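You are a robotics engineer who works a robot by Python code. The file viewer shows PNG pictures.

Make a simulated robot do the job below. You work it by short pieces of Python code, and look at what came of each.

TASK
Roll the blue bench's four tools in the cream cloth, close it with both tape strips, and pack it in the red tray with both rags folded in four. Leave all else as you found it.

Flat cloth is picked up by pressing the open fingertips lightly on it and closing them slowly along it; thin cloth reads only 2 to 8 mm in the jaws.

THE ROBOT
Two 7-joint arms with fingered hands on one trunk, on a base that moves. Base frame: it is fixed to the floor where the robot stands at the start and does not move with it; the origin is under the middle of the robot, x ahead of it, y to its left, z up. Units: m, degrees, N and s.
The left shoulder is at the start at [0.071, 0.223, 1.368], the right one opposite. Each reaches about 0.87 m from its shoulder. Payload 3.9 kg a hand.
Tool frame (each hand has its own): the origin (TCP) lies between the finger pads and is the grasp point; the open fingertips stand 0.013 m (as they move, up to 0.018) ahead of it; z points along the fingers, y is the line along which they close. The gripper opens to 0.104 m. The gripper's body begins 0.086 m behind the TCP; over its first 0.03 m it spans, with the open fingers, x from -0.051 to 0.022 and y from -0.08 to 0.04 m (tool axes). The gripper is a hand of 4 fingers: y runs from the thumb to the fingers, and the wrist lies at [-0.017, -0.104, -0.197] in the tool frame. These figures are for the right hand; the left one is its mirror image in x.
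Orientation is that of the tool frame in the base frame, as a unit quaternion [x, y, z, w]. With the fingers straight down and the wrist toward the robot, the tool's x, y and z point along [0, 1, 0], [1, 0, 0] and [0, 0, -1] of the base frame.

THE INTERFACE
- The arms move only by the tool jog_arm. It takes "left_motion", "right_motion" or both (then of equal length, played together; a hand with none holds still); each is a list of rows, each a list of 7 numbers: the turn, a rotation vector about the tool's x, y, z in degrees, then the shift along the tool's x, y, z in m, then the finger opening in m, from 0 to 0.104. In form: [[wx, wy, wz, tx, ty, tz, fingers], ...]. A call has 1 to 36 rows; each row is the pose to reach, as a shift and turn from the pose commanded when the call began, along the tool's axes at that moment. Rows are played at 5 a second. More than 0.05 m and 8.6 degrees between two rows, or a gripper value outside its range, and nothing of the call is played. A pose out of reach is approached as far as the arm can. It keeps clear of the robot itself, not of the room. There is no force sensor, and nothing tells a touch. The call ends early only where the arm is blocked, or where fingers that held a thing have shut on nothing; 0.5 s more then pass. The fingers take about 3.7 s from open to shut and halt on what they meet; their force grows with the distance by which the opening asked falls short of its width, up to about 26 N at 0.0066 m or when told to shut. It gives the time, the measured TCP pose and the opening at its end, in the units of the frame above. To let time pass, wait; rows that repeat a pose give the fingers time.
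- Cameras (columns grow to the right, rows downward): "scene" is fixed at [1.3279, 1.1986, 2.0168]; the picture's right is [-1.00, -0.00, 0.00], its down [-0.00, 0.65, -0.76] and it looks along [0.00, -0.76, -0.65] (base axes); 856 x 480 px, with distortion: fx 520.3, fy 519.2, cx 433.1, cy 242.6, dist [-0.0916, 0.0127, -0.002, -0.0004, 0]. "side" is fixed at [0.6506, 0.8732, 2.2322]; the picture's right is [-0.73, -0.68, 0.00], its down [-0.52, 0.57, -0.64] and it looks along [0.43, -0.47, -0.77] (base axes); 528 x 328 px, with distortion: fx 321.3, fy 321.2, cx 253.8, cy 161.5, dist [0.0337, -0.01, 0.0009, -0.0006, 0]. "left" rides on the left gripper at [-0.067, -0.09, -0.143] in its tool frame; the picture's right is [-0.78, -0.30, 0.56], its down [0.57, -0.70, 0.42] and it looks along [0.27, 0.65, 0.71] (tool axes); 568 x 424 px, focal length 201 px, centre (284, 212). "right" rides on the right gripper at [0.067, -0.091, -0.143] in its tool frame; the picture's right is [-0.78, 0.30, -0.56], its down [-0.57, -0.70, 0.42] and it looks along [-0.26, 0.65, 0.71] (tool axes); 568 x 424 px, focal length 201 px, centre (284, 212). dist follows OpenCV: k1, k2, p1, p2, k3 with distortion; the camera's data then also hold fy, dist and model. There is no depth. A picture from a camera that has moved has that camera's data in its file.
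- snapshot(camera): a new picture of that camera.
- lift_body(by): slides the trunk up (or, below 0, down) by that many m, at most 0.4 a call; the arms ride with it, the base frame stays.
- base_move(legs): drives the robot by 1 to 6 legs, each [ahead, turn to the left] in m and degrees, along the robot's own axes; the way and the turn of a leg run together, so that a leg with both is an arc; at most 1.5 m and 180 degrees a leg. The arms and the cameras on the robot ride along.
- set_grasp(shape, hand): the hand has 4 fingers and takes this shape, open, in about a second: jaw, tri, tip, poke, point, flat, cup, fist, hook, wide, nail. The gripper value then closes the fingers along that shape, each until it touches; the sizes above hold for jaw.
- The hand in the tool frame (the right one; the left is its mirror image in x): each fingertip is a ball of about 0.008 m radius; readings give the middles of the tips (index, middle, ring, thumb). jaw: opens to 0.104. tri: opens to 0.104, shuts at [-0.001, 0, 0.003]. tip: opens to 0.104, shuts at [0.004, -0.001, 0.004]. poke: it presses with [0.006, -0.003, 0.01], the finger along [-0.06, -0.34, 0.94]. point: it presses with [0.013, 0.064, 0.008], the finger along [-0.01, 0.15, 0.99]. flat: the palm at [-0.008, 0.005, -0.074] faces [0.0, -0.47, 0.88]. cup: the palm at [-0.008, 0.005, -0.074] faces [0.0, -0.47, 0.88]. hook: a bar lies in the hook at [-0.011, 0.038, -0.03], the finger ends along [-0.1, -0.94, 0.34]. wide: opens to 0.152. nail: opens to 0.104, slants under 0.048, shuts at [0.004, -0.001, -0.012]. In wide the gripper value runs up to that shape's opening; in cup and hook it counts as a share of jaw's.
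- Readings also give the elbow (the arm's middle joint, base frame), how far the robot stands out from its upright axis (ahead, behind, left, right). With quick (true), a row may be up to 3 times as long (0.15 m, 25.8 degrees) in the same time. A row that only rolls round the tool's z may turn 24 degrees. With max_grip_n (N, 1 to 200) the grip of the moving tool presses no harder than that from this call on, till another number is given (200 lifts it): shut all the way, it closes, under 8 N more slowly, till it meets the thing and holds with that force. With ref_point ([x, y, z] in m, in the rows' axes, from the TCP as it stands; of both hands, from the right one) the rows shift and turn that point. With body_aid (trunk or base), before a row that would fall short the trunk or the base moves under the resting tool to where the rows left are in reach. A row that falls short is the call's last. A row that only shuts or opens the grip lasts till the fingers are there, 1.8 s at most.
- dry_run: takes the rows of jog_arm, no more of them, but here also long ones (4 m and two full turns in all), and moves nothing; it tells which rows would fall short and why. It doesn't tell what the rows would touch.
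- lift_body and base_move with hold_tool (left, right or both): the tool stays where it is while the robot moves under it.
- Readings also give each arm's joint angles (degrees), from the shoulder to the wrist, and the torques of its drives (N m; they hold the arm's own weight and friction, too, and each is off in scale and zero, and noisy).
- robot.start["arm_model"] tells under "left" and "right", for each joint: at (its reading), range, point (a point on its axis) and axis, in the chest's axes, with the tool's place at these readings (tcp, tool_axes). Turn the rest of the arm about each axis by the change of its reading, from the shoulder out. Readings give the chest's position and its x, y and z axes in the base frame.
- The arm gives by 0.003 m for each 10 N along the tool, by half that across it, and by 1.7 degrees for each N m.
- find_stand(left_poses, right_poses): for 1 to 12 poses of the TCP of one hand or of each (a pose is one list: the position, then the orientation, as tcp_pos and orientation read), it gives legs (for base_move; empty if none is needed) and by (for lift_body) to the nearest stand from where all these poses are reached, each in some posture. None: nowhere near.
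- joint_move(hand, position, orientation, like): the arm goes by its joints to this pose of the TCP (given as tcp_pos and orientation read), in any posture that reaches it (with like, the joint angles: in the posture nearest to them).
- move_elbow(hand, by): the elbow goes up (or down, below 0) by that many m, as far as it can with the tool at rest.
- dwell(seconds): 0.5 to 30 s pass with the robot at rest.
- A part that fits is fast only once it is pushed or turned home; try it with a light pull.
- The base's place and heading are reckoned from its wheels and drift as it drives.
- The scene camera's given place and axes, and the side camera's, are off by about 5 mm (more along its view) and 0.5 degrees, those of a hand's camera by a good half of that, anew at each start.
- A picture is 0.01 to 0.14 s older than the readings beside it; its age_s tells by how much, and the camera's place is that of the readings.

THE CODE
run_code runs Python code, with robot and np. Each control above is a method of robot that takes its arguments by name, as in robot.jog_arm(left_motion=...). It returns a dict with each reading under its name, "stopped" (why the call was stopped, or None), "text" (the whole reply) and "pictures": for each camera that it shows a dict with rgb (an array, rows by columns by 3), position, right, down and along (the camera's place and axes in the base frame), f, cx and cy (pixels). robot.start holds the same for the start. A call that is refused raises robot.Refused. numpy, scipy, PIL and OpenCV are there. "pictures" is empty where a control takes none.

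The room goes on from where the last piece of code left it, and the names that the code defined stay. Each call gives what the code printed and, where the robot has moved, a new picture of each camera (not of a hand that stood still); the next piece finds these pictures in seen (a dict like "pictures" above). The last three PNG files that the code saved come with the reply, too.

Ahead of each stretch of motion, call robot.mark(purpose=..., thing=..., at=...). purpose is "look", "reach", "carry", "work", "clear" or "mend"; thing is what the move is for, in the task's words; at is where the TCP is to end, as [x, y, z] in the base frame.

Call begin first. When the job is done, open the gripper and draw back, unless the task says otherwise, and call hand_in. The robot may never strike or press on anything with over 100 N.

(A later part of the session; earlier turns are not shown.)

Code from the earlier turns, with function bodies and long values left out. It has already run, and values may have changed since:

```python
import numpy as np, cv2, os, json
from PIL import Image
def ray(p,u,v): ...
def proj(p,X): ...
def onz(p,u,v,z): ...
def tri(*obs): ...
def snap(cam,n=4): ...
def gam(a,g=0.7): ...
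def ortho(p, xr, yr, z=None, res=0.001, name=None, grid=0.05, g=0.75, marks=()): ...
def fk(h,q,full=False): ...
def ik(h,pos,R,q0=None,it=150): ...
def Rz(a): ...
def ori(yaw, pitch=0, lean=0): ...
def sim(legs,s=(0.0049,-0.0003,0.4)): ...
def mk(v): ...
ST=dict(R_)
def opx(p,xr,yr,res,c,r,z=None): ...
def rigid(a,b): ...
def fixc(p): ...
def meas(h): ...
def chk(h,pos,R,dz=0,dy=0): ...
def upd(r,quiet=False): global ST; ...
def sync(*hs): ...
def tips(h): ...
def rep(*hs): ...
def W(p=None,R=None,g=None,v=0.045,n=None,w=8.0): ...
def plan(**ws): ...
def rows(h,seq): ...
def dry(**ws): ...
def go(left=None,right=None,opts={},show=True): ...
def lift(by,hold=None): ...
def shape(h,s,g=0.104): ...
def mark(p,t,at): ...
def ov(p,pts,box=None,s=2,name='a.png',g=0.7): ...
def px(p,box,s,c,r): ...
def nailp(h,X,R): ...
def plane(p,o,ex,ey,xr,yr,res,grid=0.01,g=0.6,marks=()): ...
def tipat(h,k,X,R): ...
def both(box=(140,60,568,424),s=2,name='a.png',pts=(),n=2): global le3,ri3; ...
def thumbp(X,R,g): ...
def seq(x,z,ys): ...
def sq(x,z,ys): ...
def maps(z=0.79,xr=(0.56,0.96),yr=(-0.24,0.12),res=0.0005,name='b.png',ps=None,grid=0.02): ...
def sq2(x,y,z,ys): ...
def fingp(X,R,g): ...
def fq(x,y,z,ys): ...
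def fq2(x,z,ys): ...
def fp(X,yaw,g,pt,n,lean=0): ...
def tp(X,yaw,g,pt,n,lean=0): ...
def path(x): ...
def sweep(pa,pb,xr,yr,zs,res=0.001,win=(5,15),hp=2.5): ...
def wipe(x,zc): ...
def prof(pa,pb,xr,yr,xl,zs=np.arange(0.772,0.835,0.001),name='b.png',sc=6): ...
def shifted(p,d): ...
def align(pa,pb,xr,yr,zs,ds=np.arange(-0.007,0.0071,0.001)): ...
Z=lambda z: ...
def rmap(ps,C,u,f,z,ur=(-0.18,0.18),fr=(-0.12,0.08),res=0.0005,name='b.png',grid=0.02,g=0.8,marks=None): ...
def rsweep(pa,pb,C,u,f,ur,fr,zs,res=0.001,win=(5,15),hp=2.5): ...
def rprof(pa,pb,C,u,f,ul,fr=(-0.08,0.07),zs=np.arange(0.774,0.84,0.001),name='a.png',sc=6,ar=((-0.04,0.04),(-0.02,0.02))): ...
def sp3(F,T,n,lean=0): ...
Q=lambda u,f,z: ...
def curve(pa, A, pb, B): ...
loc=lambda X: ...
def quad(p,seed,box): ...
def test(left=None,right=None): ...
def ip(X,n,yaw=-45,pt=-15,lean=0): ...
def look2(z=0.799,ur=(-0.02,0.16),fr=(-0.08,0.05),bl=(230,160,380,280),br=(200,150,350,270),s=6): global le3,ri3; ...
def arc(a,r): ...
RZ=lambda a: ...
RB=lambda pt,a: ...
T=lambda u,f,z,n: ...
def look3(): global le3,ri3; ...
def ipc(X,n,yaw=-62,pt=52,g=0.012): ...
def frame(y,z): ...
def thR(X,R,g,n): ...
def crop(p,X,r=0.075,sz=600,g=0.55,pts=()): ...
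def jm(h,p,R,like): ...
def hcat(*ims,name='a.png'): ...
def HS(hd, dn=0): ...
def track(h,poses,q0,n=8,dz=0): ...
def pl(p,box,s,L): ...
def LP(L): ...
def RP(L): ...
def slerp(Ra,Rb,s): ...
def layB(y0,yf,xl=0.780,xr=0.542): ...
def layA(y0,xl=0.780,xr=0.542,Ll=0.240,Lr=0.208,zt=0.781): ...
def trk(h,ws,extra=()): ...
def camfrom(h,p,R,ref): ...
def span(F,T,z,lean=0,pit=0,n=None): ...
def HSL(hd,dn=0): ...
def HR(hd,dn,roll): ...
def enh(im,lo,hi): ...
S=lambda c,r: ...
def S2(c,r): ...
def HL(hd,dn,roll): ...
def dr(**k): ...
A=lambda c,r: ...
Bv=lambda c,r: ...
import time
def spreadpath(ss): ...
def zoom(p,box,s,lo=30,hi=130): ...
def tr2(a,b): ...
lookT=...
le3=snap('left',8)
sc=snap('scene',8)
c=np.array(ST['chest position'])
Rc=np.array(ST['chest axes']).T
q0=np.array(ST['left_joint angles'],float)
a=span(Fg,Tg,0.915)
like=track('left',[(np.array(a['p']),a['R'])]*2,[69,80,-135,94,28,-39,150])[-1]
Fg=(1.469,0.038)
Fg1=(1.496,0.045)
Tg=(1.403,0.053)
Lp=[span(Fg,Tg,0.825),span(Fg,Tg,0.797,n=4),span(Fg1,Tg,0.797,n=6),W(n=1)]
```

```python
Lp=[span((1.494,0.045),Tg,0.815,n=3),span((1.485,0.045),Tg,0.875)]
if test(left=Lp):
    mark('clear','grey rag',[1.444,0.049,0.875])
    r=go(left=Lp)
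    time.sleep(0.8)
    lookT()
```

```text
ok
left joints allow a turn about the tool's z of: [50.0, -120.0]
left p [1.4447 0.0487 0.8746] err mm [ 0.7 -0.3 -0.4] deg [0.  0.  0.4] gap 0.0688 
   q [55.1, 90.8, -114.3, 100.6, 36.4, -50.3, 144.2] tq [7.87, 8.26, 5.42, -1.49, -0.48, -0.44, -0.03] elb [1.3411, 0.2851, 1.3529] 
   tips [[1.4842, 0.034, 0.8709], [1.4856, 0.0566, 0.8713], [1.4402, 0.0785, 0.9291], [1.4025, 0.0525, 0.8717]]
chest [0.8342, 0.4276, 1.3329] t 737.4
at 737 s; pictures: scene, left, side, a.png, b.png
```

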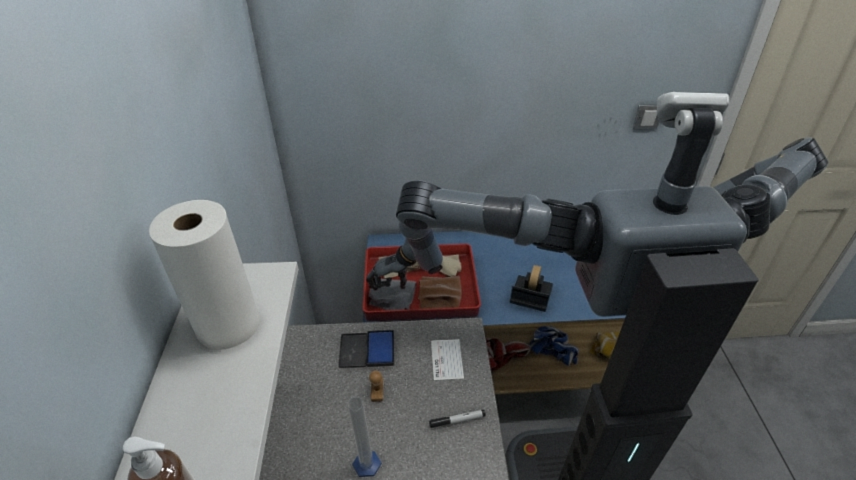

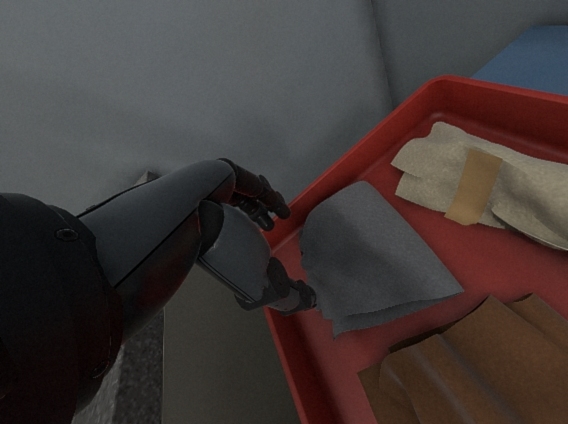

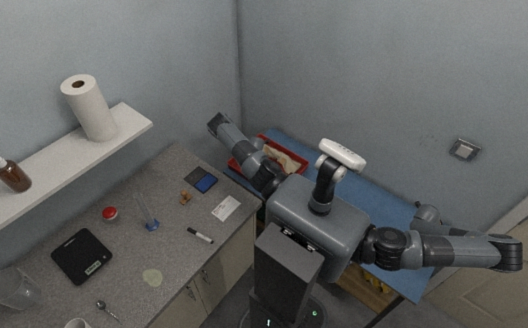

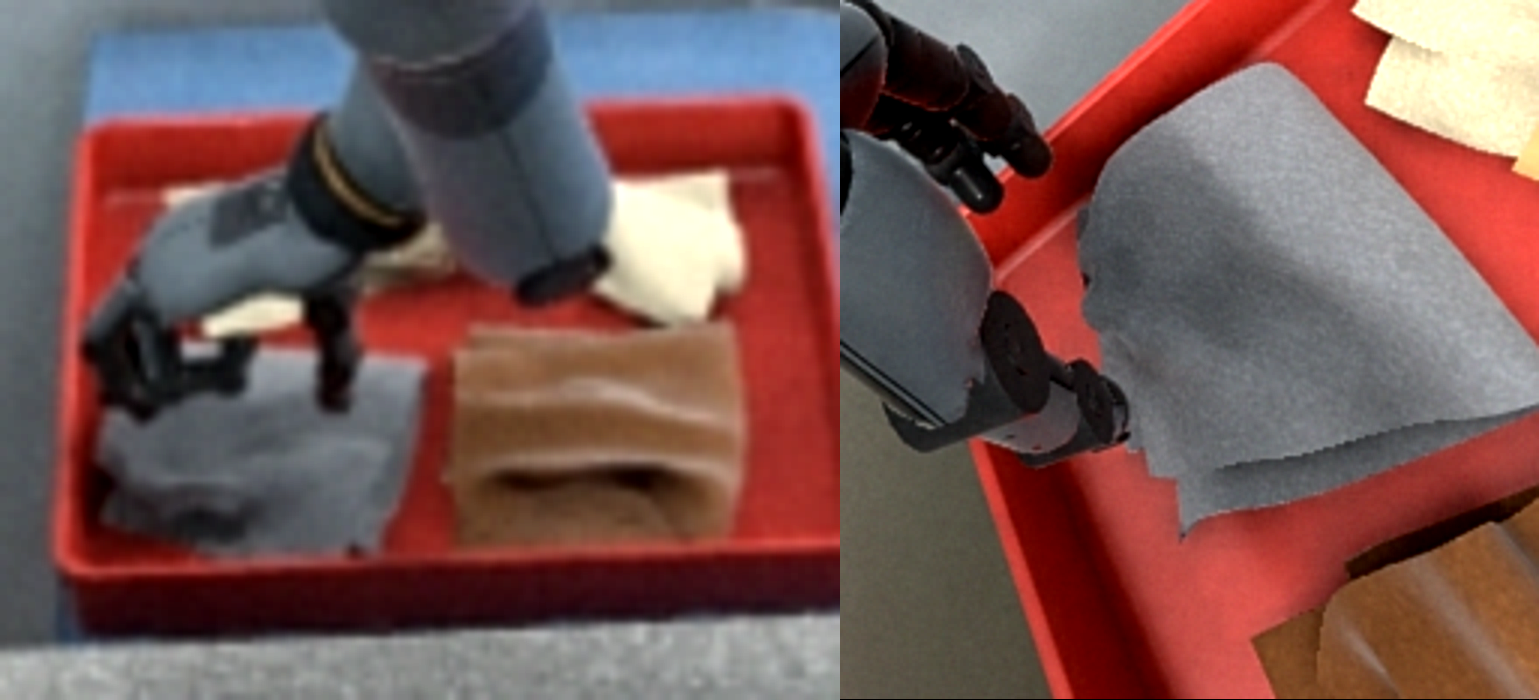

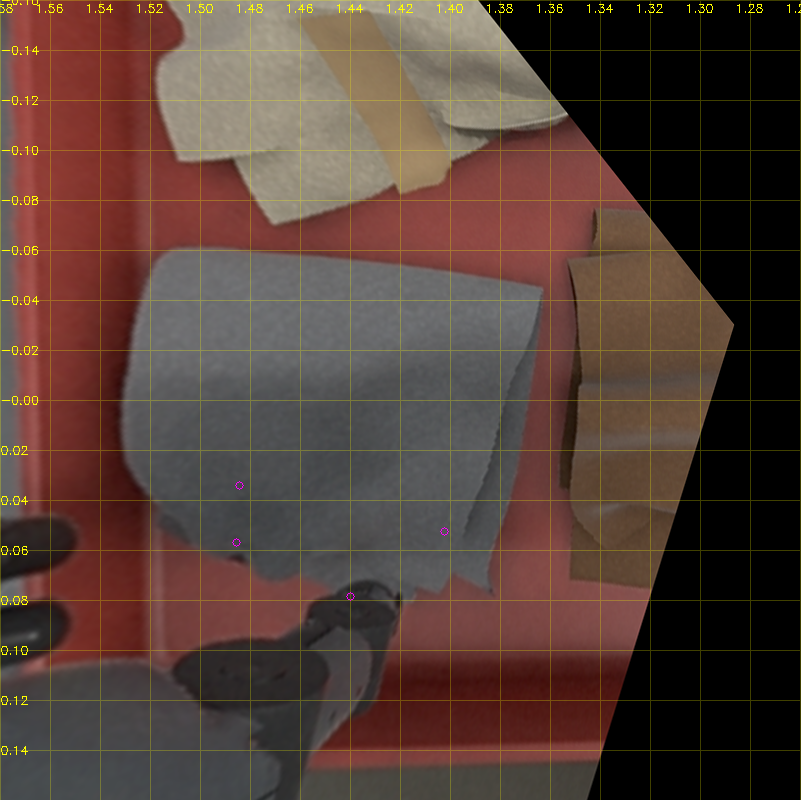

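```python
Fb=(1.326,0.044);Tb=(1.243,0.064)
Lp=[span(Fb,Tb,0.86)]
print(dr(left=Lp+[span(Fb,Tb,0.797,n=4),span((1.35,0.06),Tb,0.797,n=6),span((1.35,0.06),Tb,0.86)]))
if test(left=Lp):
    mark('mend','brown rag: smooth the tucked end',[1.285,0.054,0.86])
    r=go(left=Lp)
    def lookB():
        global le3,sc
        le3=snap('left',4);sc=snap('scene',4)
        Image.fromarray(np.hstack([zoom(sc,(365,230,485,330),7,10,130),np.pad(zoom(le3,(220,160,453,393),3,10,110),((0,1),(0,0),(0,0)))])).save('a.png')
        Image.fromarray(ortho(le3,(1.16,1.42),(-0.11,0.13),z=0.792,res=0.0003,grid=0.02,marks=list(tips('left')))).save('b.png')
    lookB()
```

```text
every row is in reach
ok
left joints allow a turn about the tool's z of: [70.0, -40.0]
left p [1.2856 0.0538 0.8595] err mm [ 1.1 -0.2 -0.5] deg [-0.2 -0.3  0.1] gap 0.0713 
   q [54.9, 83.4, -114.8, 117.5, 25.4, -67.7, 156.1] tq [8.07, 7.27, 5.08, 1.16, -0.62, -0.47, 0.01] elb [1.3331, 0.258, 1.3291] 
   tips [[1.324, 0.0331, 0.8551], [1.3295, 0.0551, 0.8559], [1.2851, 0.0842, 0.9139], [1.2439, 0.0629, 0.8566]]
chest [0.8342, 0.4284, 1.3327] t 738.8
at 739 s; pictures: scene, left, side, a.png, b.png
```

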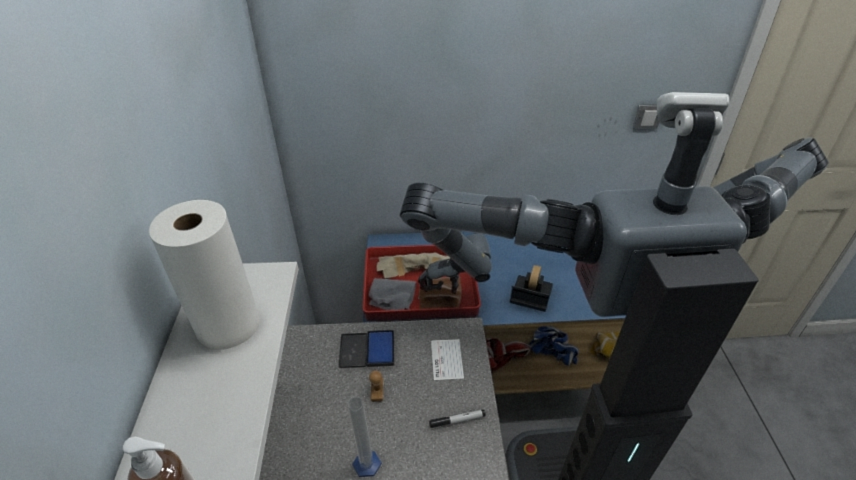

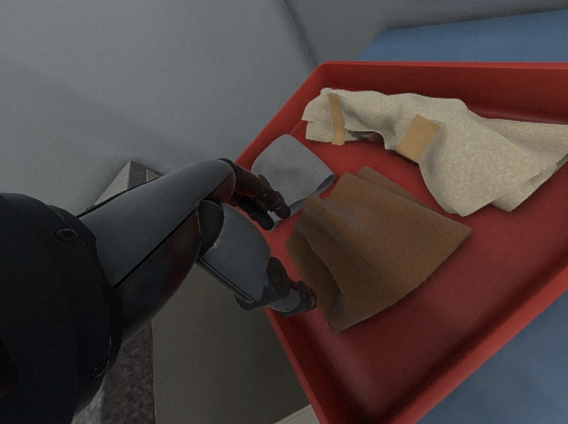

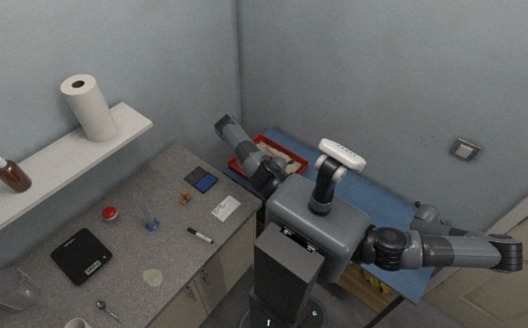

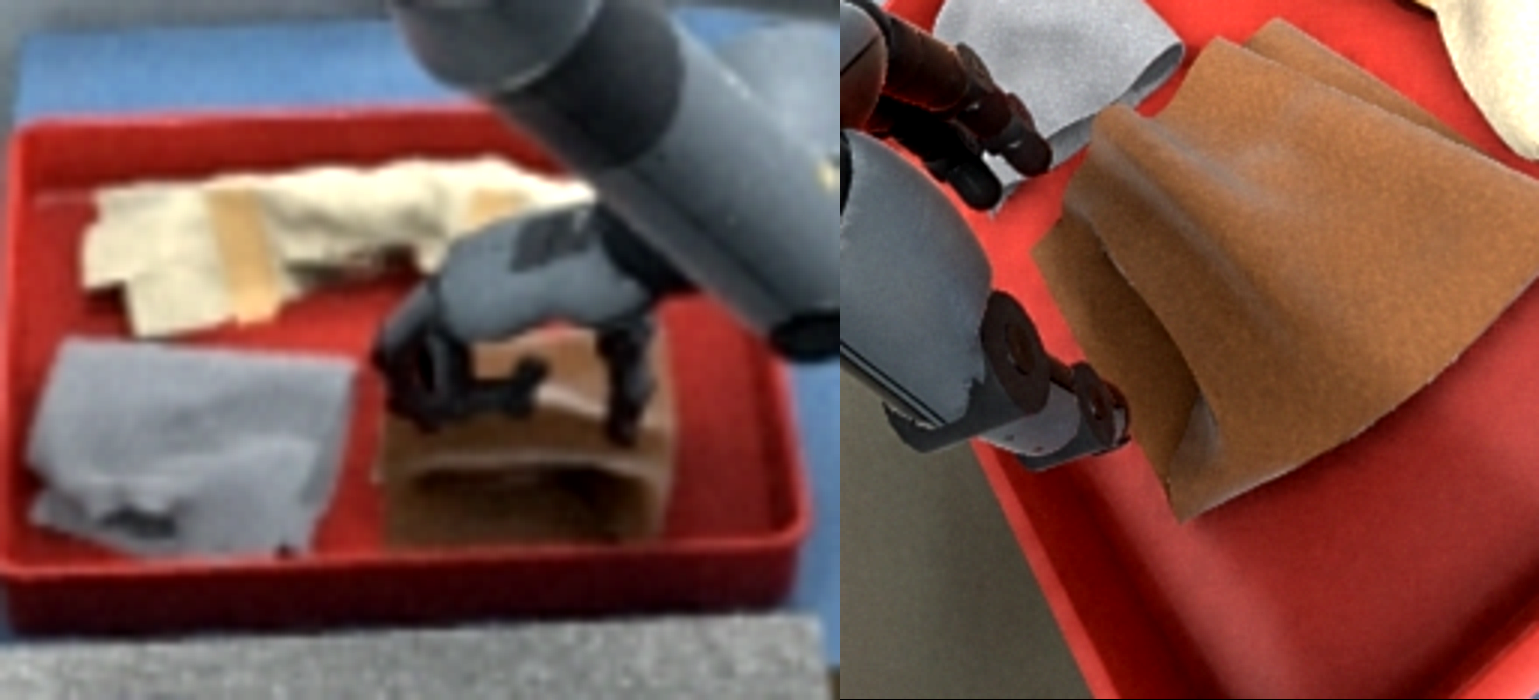

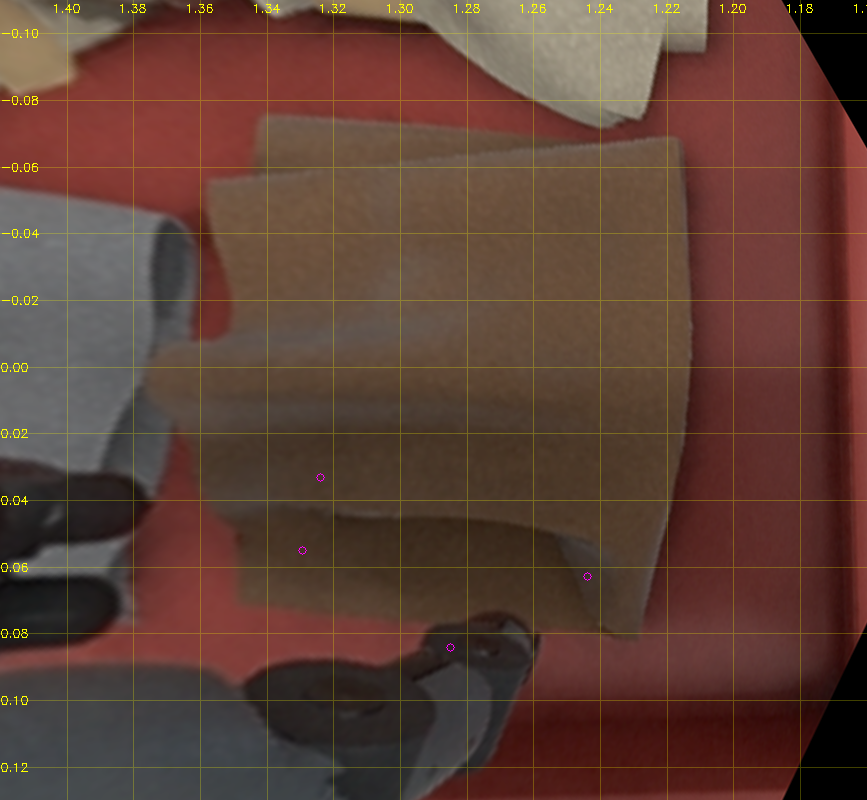

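```python
Fb=(1.327,0.046);Tb=(1.239,0.066);Fb1=(1.352,0.056)
Lp=[span(Fb,Tb,0.825),span(Fb,Tb,0.797,n=4),span(Fb1,Tb,0.797,n=6),W(n=1)]
Lq=[span((1.35,0.056),Tb,0.815,n=3),span((1.34,0.056),Tb,0.87)]
if test(left=Lp+Lq):
    mark('mend','brown rag: smooth the tucked end',[1.295,0.061,0.797])
    r=go(left=Lp)
    lookB()
```

```text
ok
left joints allow a turn about the tool's z of: [80.0, -90.0]
left p [1.296  0.0607 0.7965] err mm [ 0.5 -0.3 -0.5] deg [-0.2 -0.1  0.1] gap 0.094 
   q [49.0, 73.6, -113.2, 105.1, 29.6, -65.5, 163.4] tq [9.0, 7.31, 4.58, 1.43, -0.64, -0.59, 0.04] elb [1.319, 0.2359, 1.2841] 
   tips [[1.3521, 0.0439, 0.7937], [1.3544, 0.0669, 0.7927], [1.2913, 0.0907, 0.8509], [1.2389, 0.0653, 0.7943]]
chest [0.8342, 0.4283, 1.3336] t 741.7
at 742 s; pictures: scene, left, side, a.png, b.png
```

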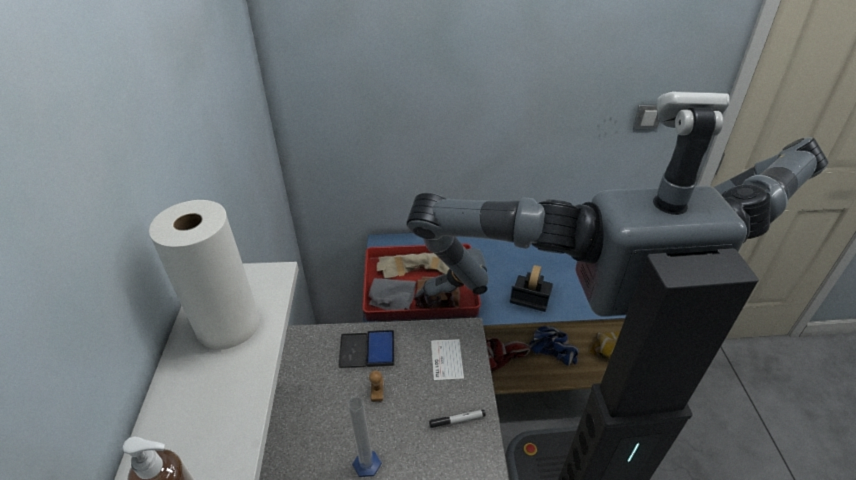

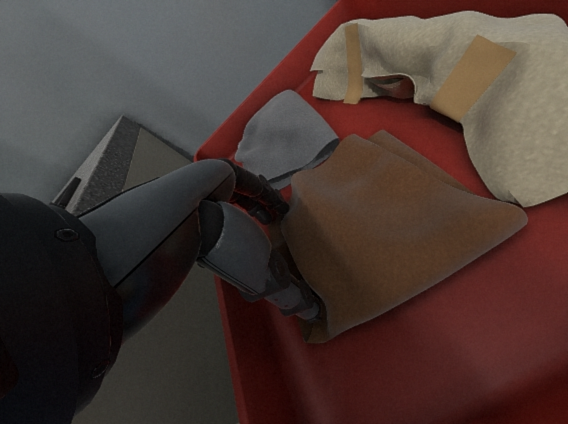

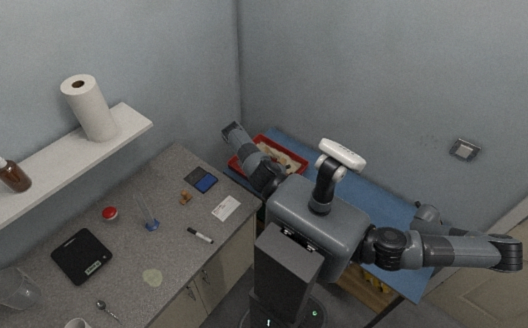

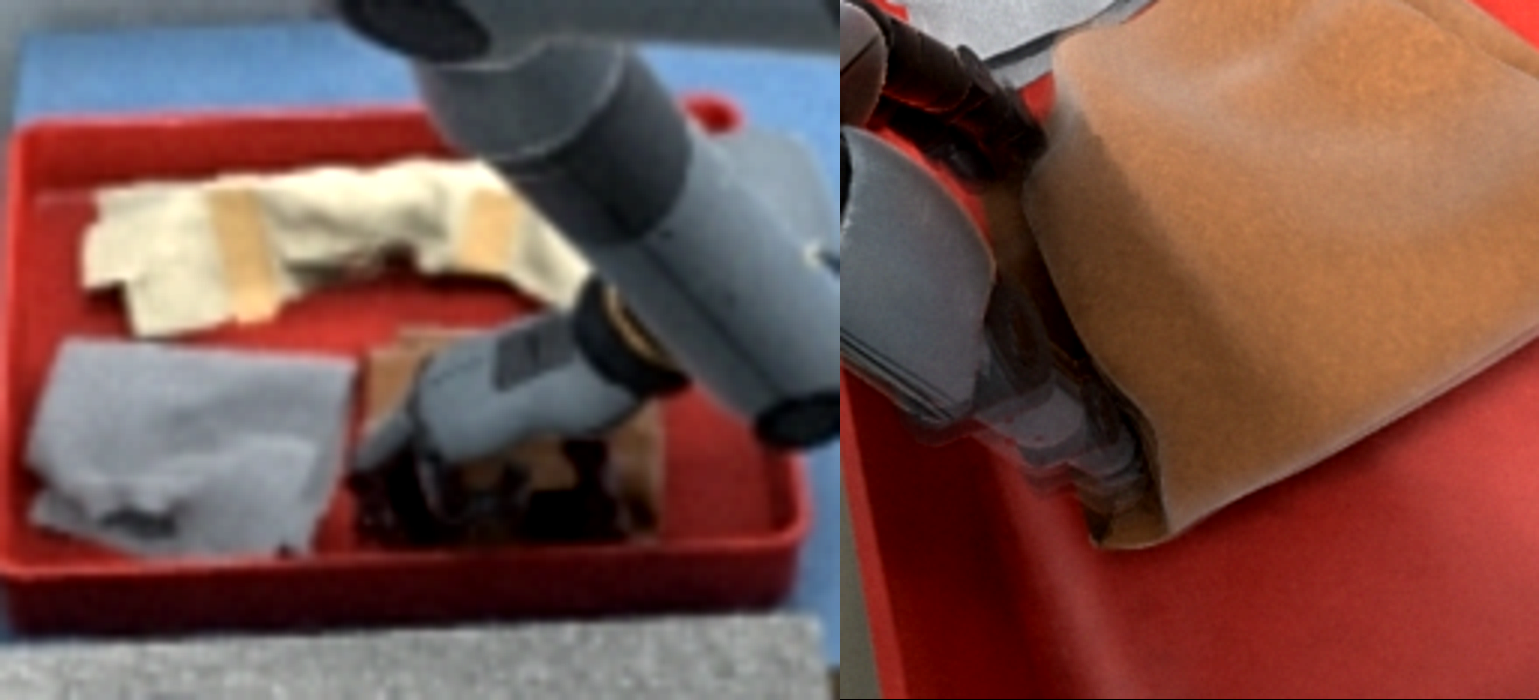

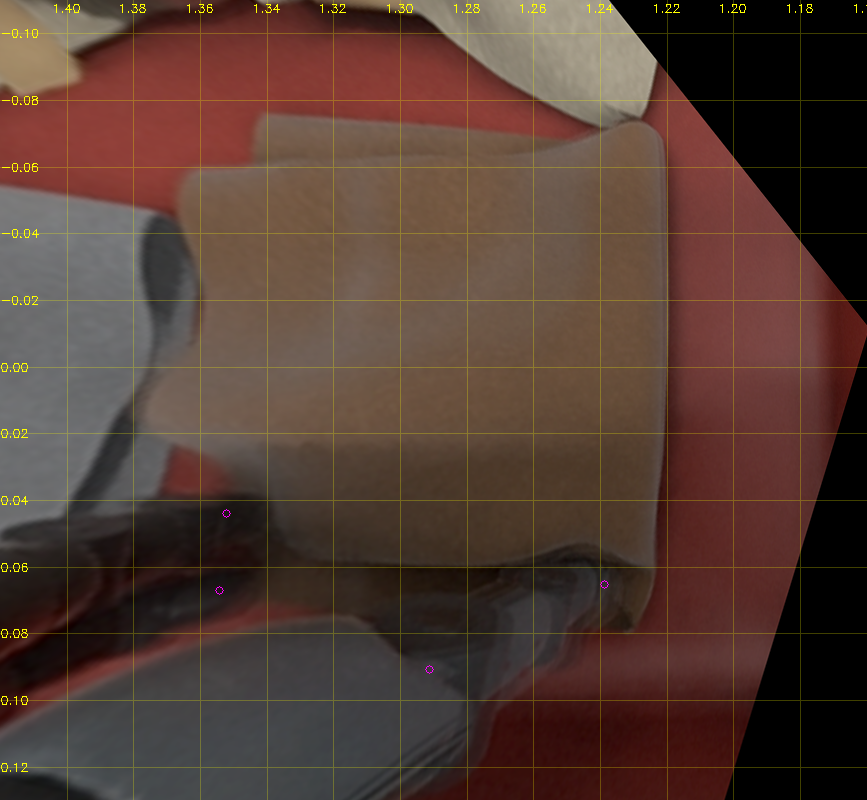

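```python
mark('clear','brown rag',[1.29,0.061,0.87])
Lq=[span((1.352,0.056),Tb,0.82,n=3),span((1.35,0.056),Tb,0.89)]
r=go(left=Lq)
time.sleep(1.0)
lookB()
```

```text
left joints allow a turn about the tool's z of: [80.0, -30.0]
left p [1.2955 0.0601 0.8902] err mm [ 1.  -0.9  0.2] deg [-0.2 -0.1  0.2] gap 0.0929 
   q [56.2, 88.0, -111.6, 121.8, 32.9, -71.7, 157.0] tq [7.65, 6.42, 5.19, 0.89, -0.65, -0.52, -0.01] elb [1.3381, 0.271, 1.3471] 
   tips [[1.3487, 0.044, 0.8862], [1.3515, 0.0658, 0.8852], [1.2908, 0.0901, 0.9446], [1.2379, 0.064, 0.8886]]
chest [0.8345, 0.4278, 1.3336] t 744.0
at 744 s; pictures: scene, left, side, a.png, b.png
```

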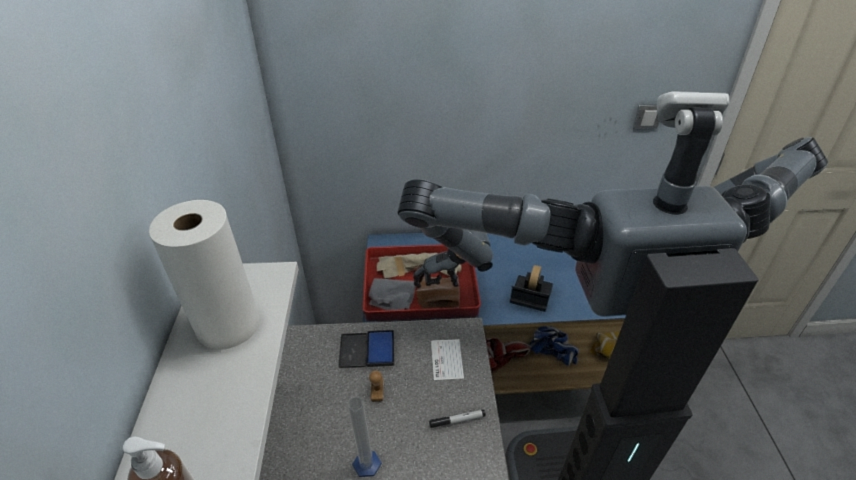

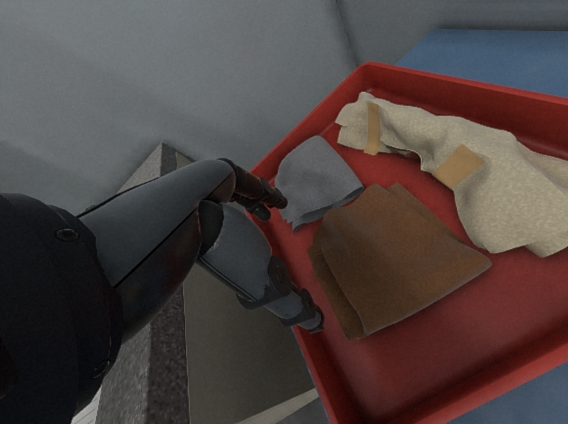

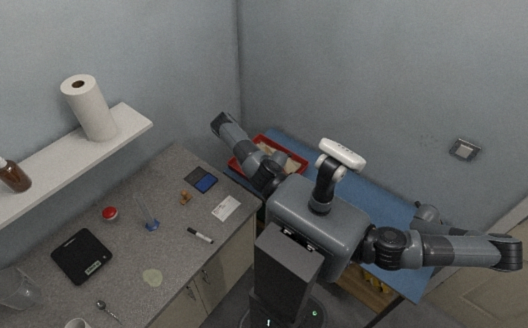

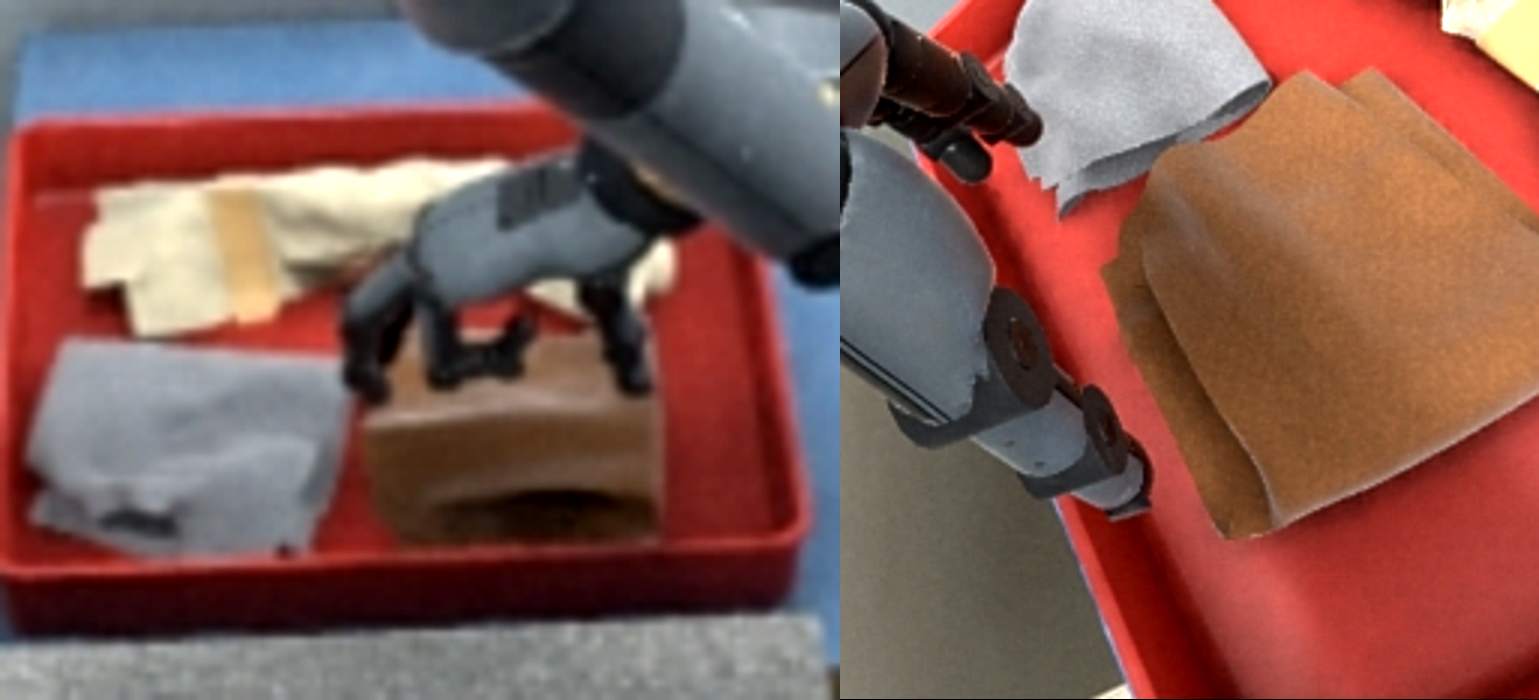

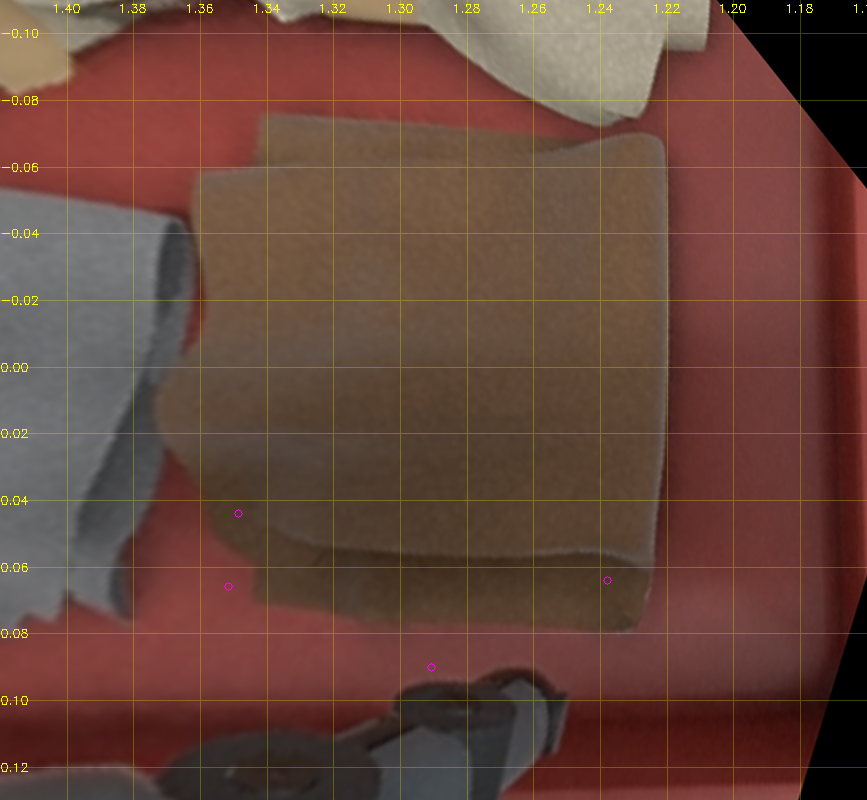

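```python
Lp=[W([1.26,0.04,0.98],ori(-25,5,0),0.104),W([1.10,-0.03,1.04],ori(-60,20,0),0.104)]
Rp=[W([0.48,-0.07,0.98],ori(-130,5,-5),0.08),W([0.50,-0.06,1.03],ori(-100,20,0),0.104)]
if test(left=Lp,right=Rp):
    mark('clear','red tray',[1.10,-0.03,1.04])
    r=go(left=Lp,right=Rp)
    sc=snap('scene',8);sd=snap('side',8)
    s0=robot.start['pictures']['scene'];d0=robot.start['pictures']['side']
    Image.fromarray(np.vstack([zoom(s0,(330,200,730,480),3,10,170)[:, :],zoom(sc,(330,200,730,480),3,10,170)])).resize((900,1260)).save('a.png')
    Image.fromarray(np.hstack([zoom(d0,(0,50,500,328),2,10,190),zoom(sd,(0,50,500,328),2,10,190)])).resize((1700,473)).save('b.png')
    Image.fromarray(zoom(sc,(355,235,490,325),10,10,150)).save('c.png')
```

```text
ok
left joints allow a turn about the tool's z of: [80.0, -50.0]|right joints allow a turn about the tool's z of: [70.0, -30.0]
left p [ 1.1009 -0.0309  1.0398] err mm [ 0.9 -0.9 -0.2] deg [ 0.1 -0.1  0.4] gap 0.0947 
   q [67.4, 80.6, -111.1, 140.8, 0.9, -88.0, 129.1] tq [8.94, 4.5, 5.82, 3.04, -1.24, -0.42, 0.1] elb [1.3201, 0.225, 1.3521] 
   tips [[1.1188, -0.0856, 1.0573], [1.1397, -0.0752, 1.0567], [1.1132, 0.0058, 1.0886], [1.0725, 0.0169, 1.0189]]
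right p [ 0.4999 -0.0596  1.0303] err mm [-0.1  0.4  0.3] deg [-0.4 -0.1  0. ] gap 0.095 
   q [70.4, 107.1, -123.6, 131.8, -26.0, -46.0, 130.6] tq [7.82, 4.96, 5.85, 1.24, -0.42, -0.57, 0.08] elb [0.338, 0.2961, 1.409] 
   tips [[0.5025, -0.1146, 1.0474], [0.4793, -0.1138, 1.0476], [0.4747, -0.0294, 1.0788], [0.5099, -0.0051, 1.0085]]
chest [0.8345, 0.4283, 1.3333] t 746.2
at 749 s; pictures: scene, right, left, side, a.png, b.png, c.png
```

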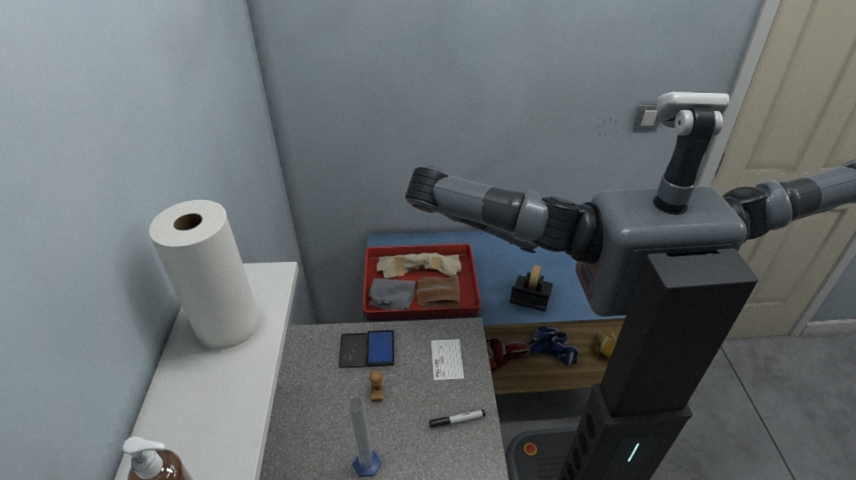

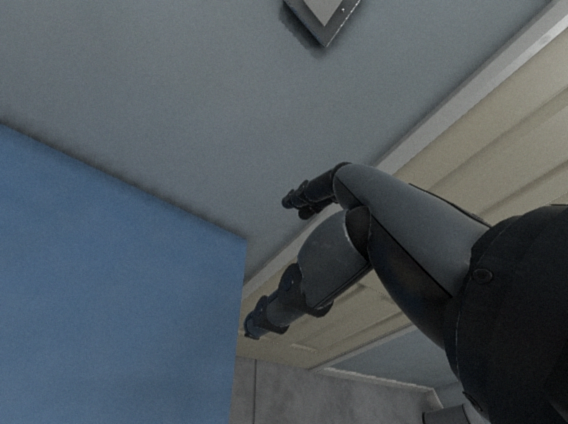

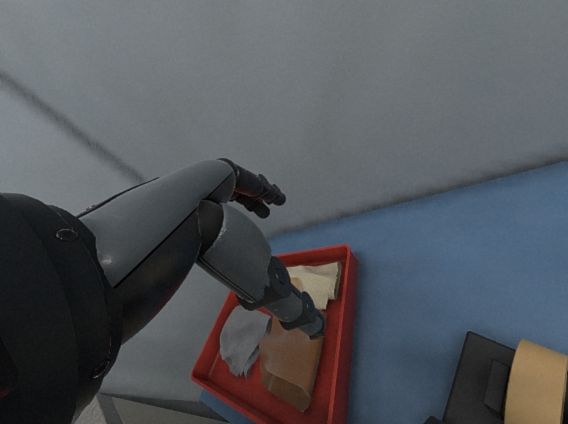

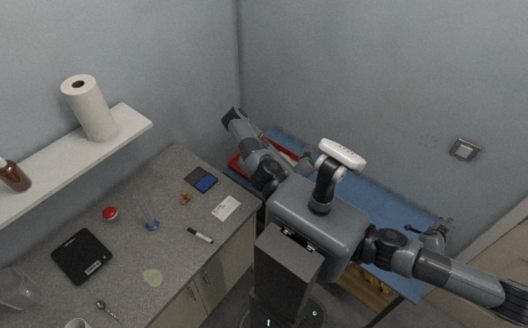

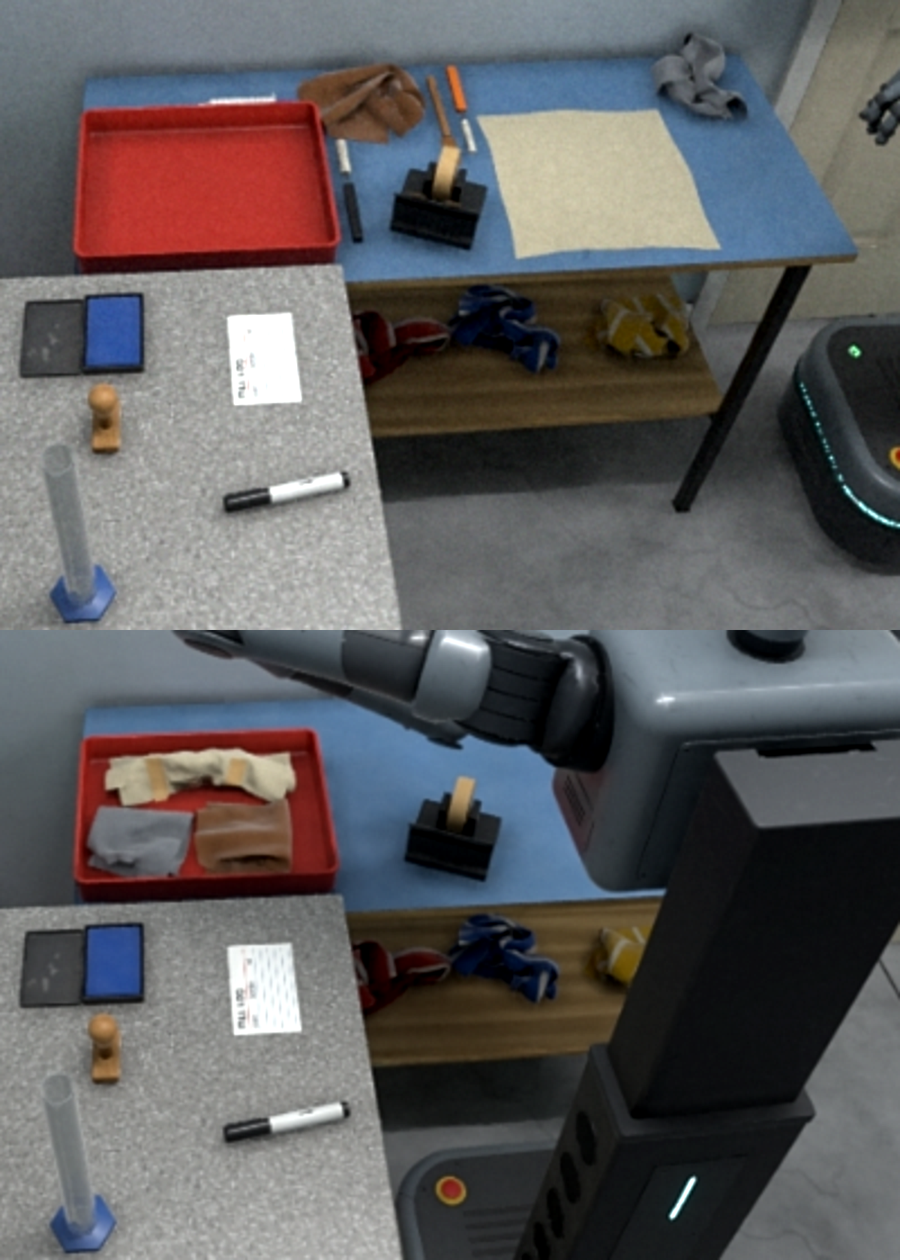

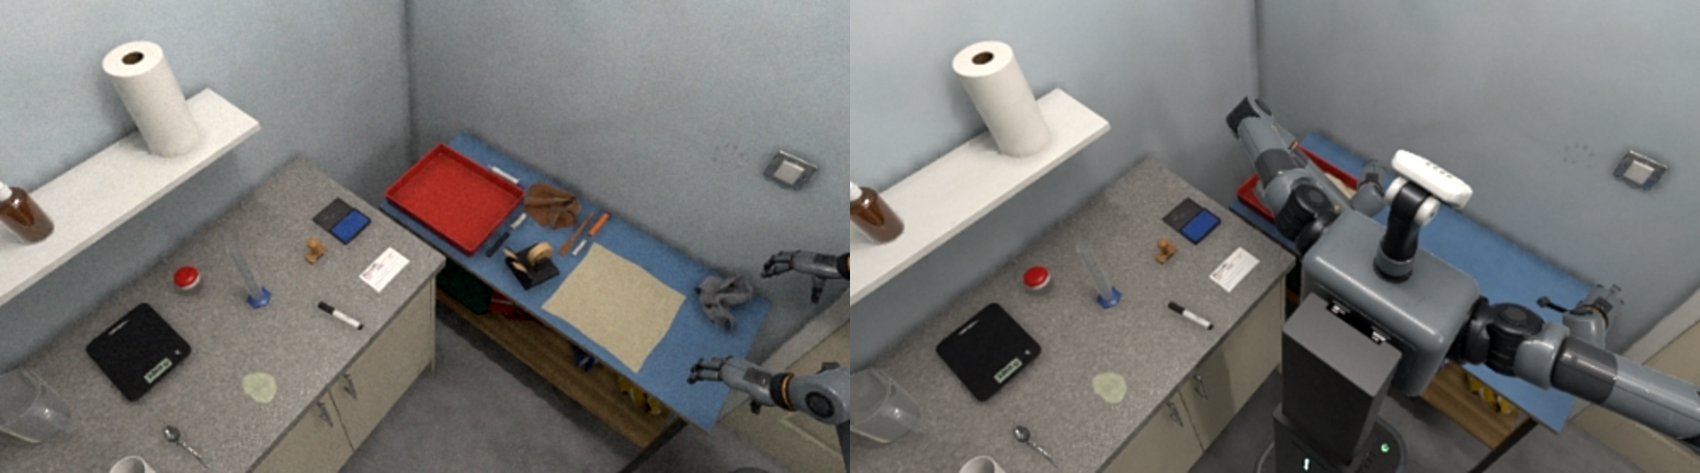

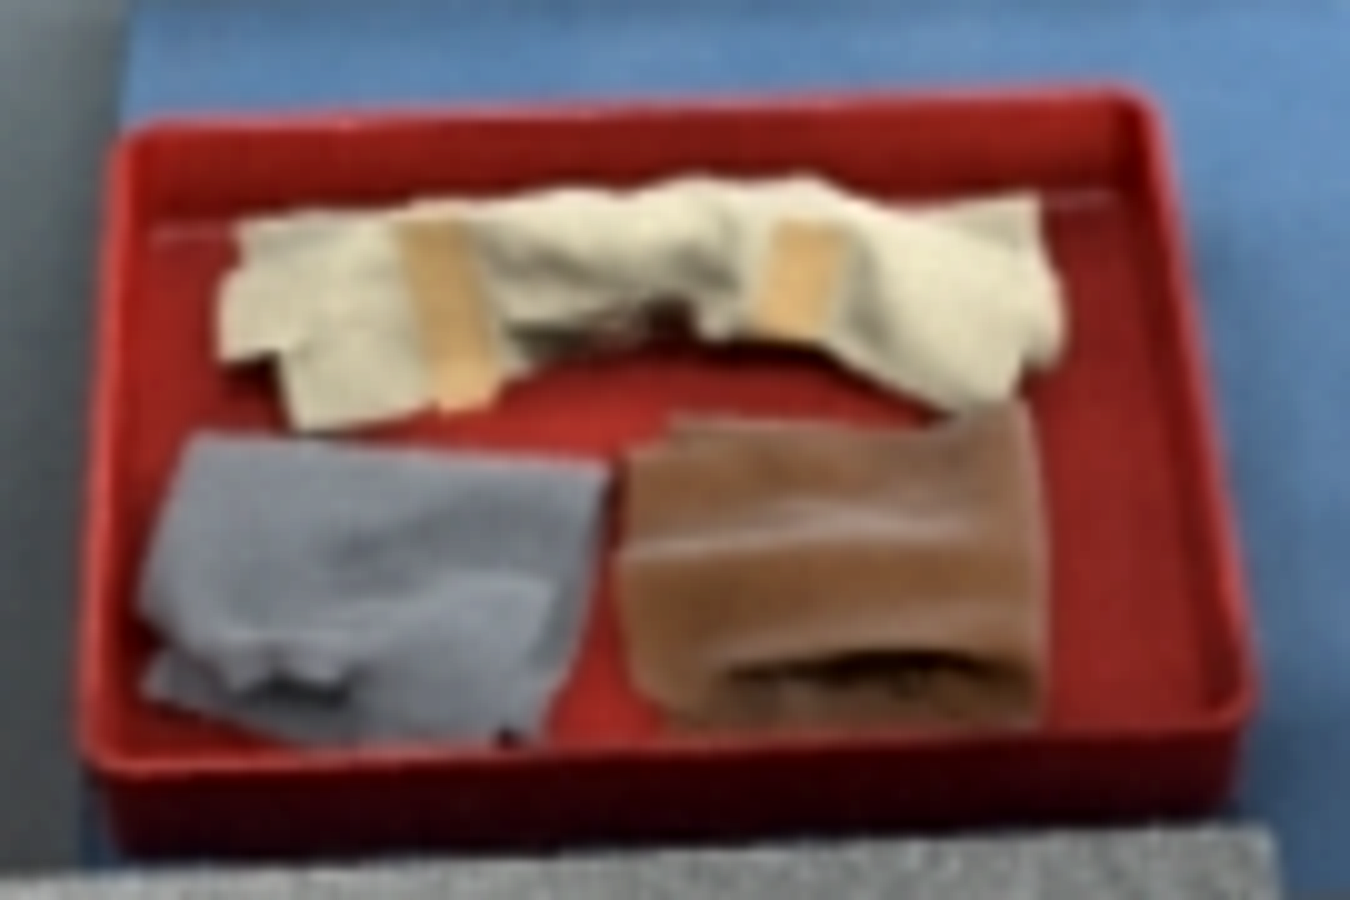

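Request:
hand_in()

```text
Handed in.
```

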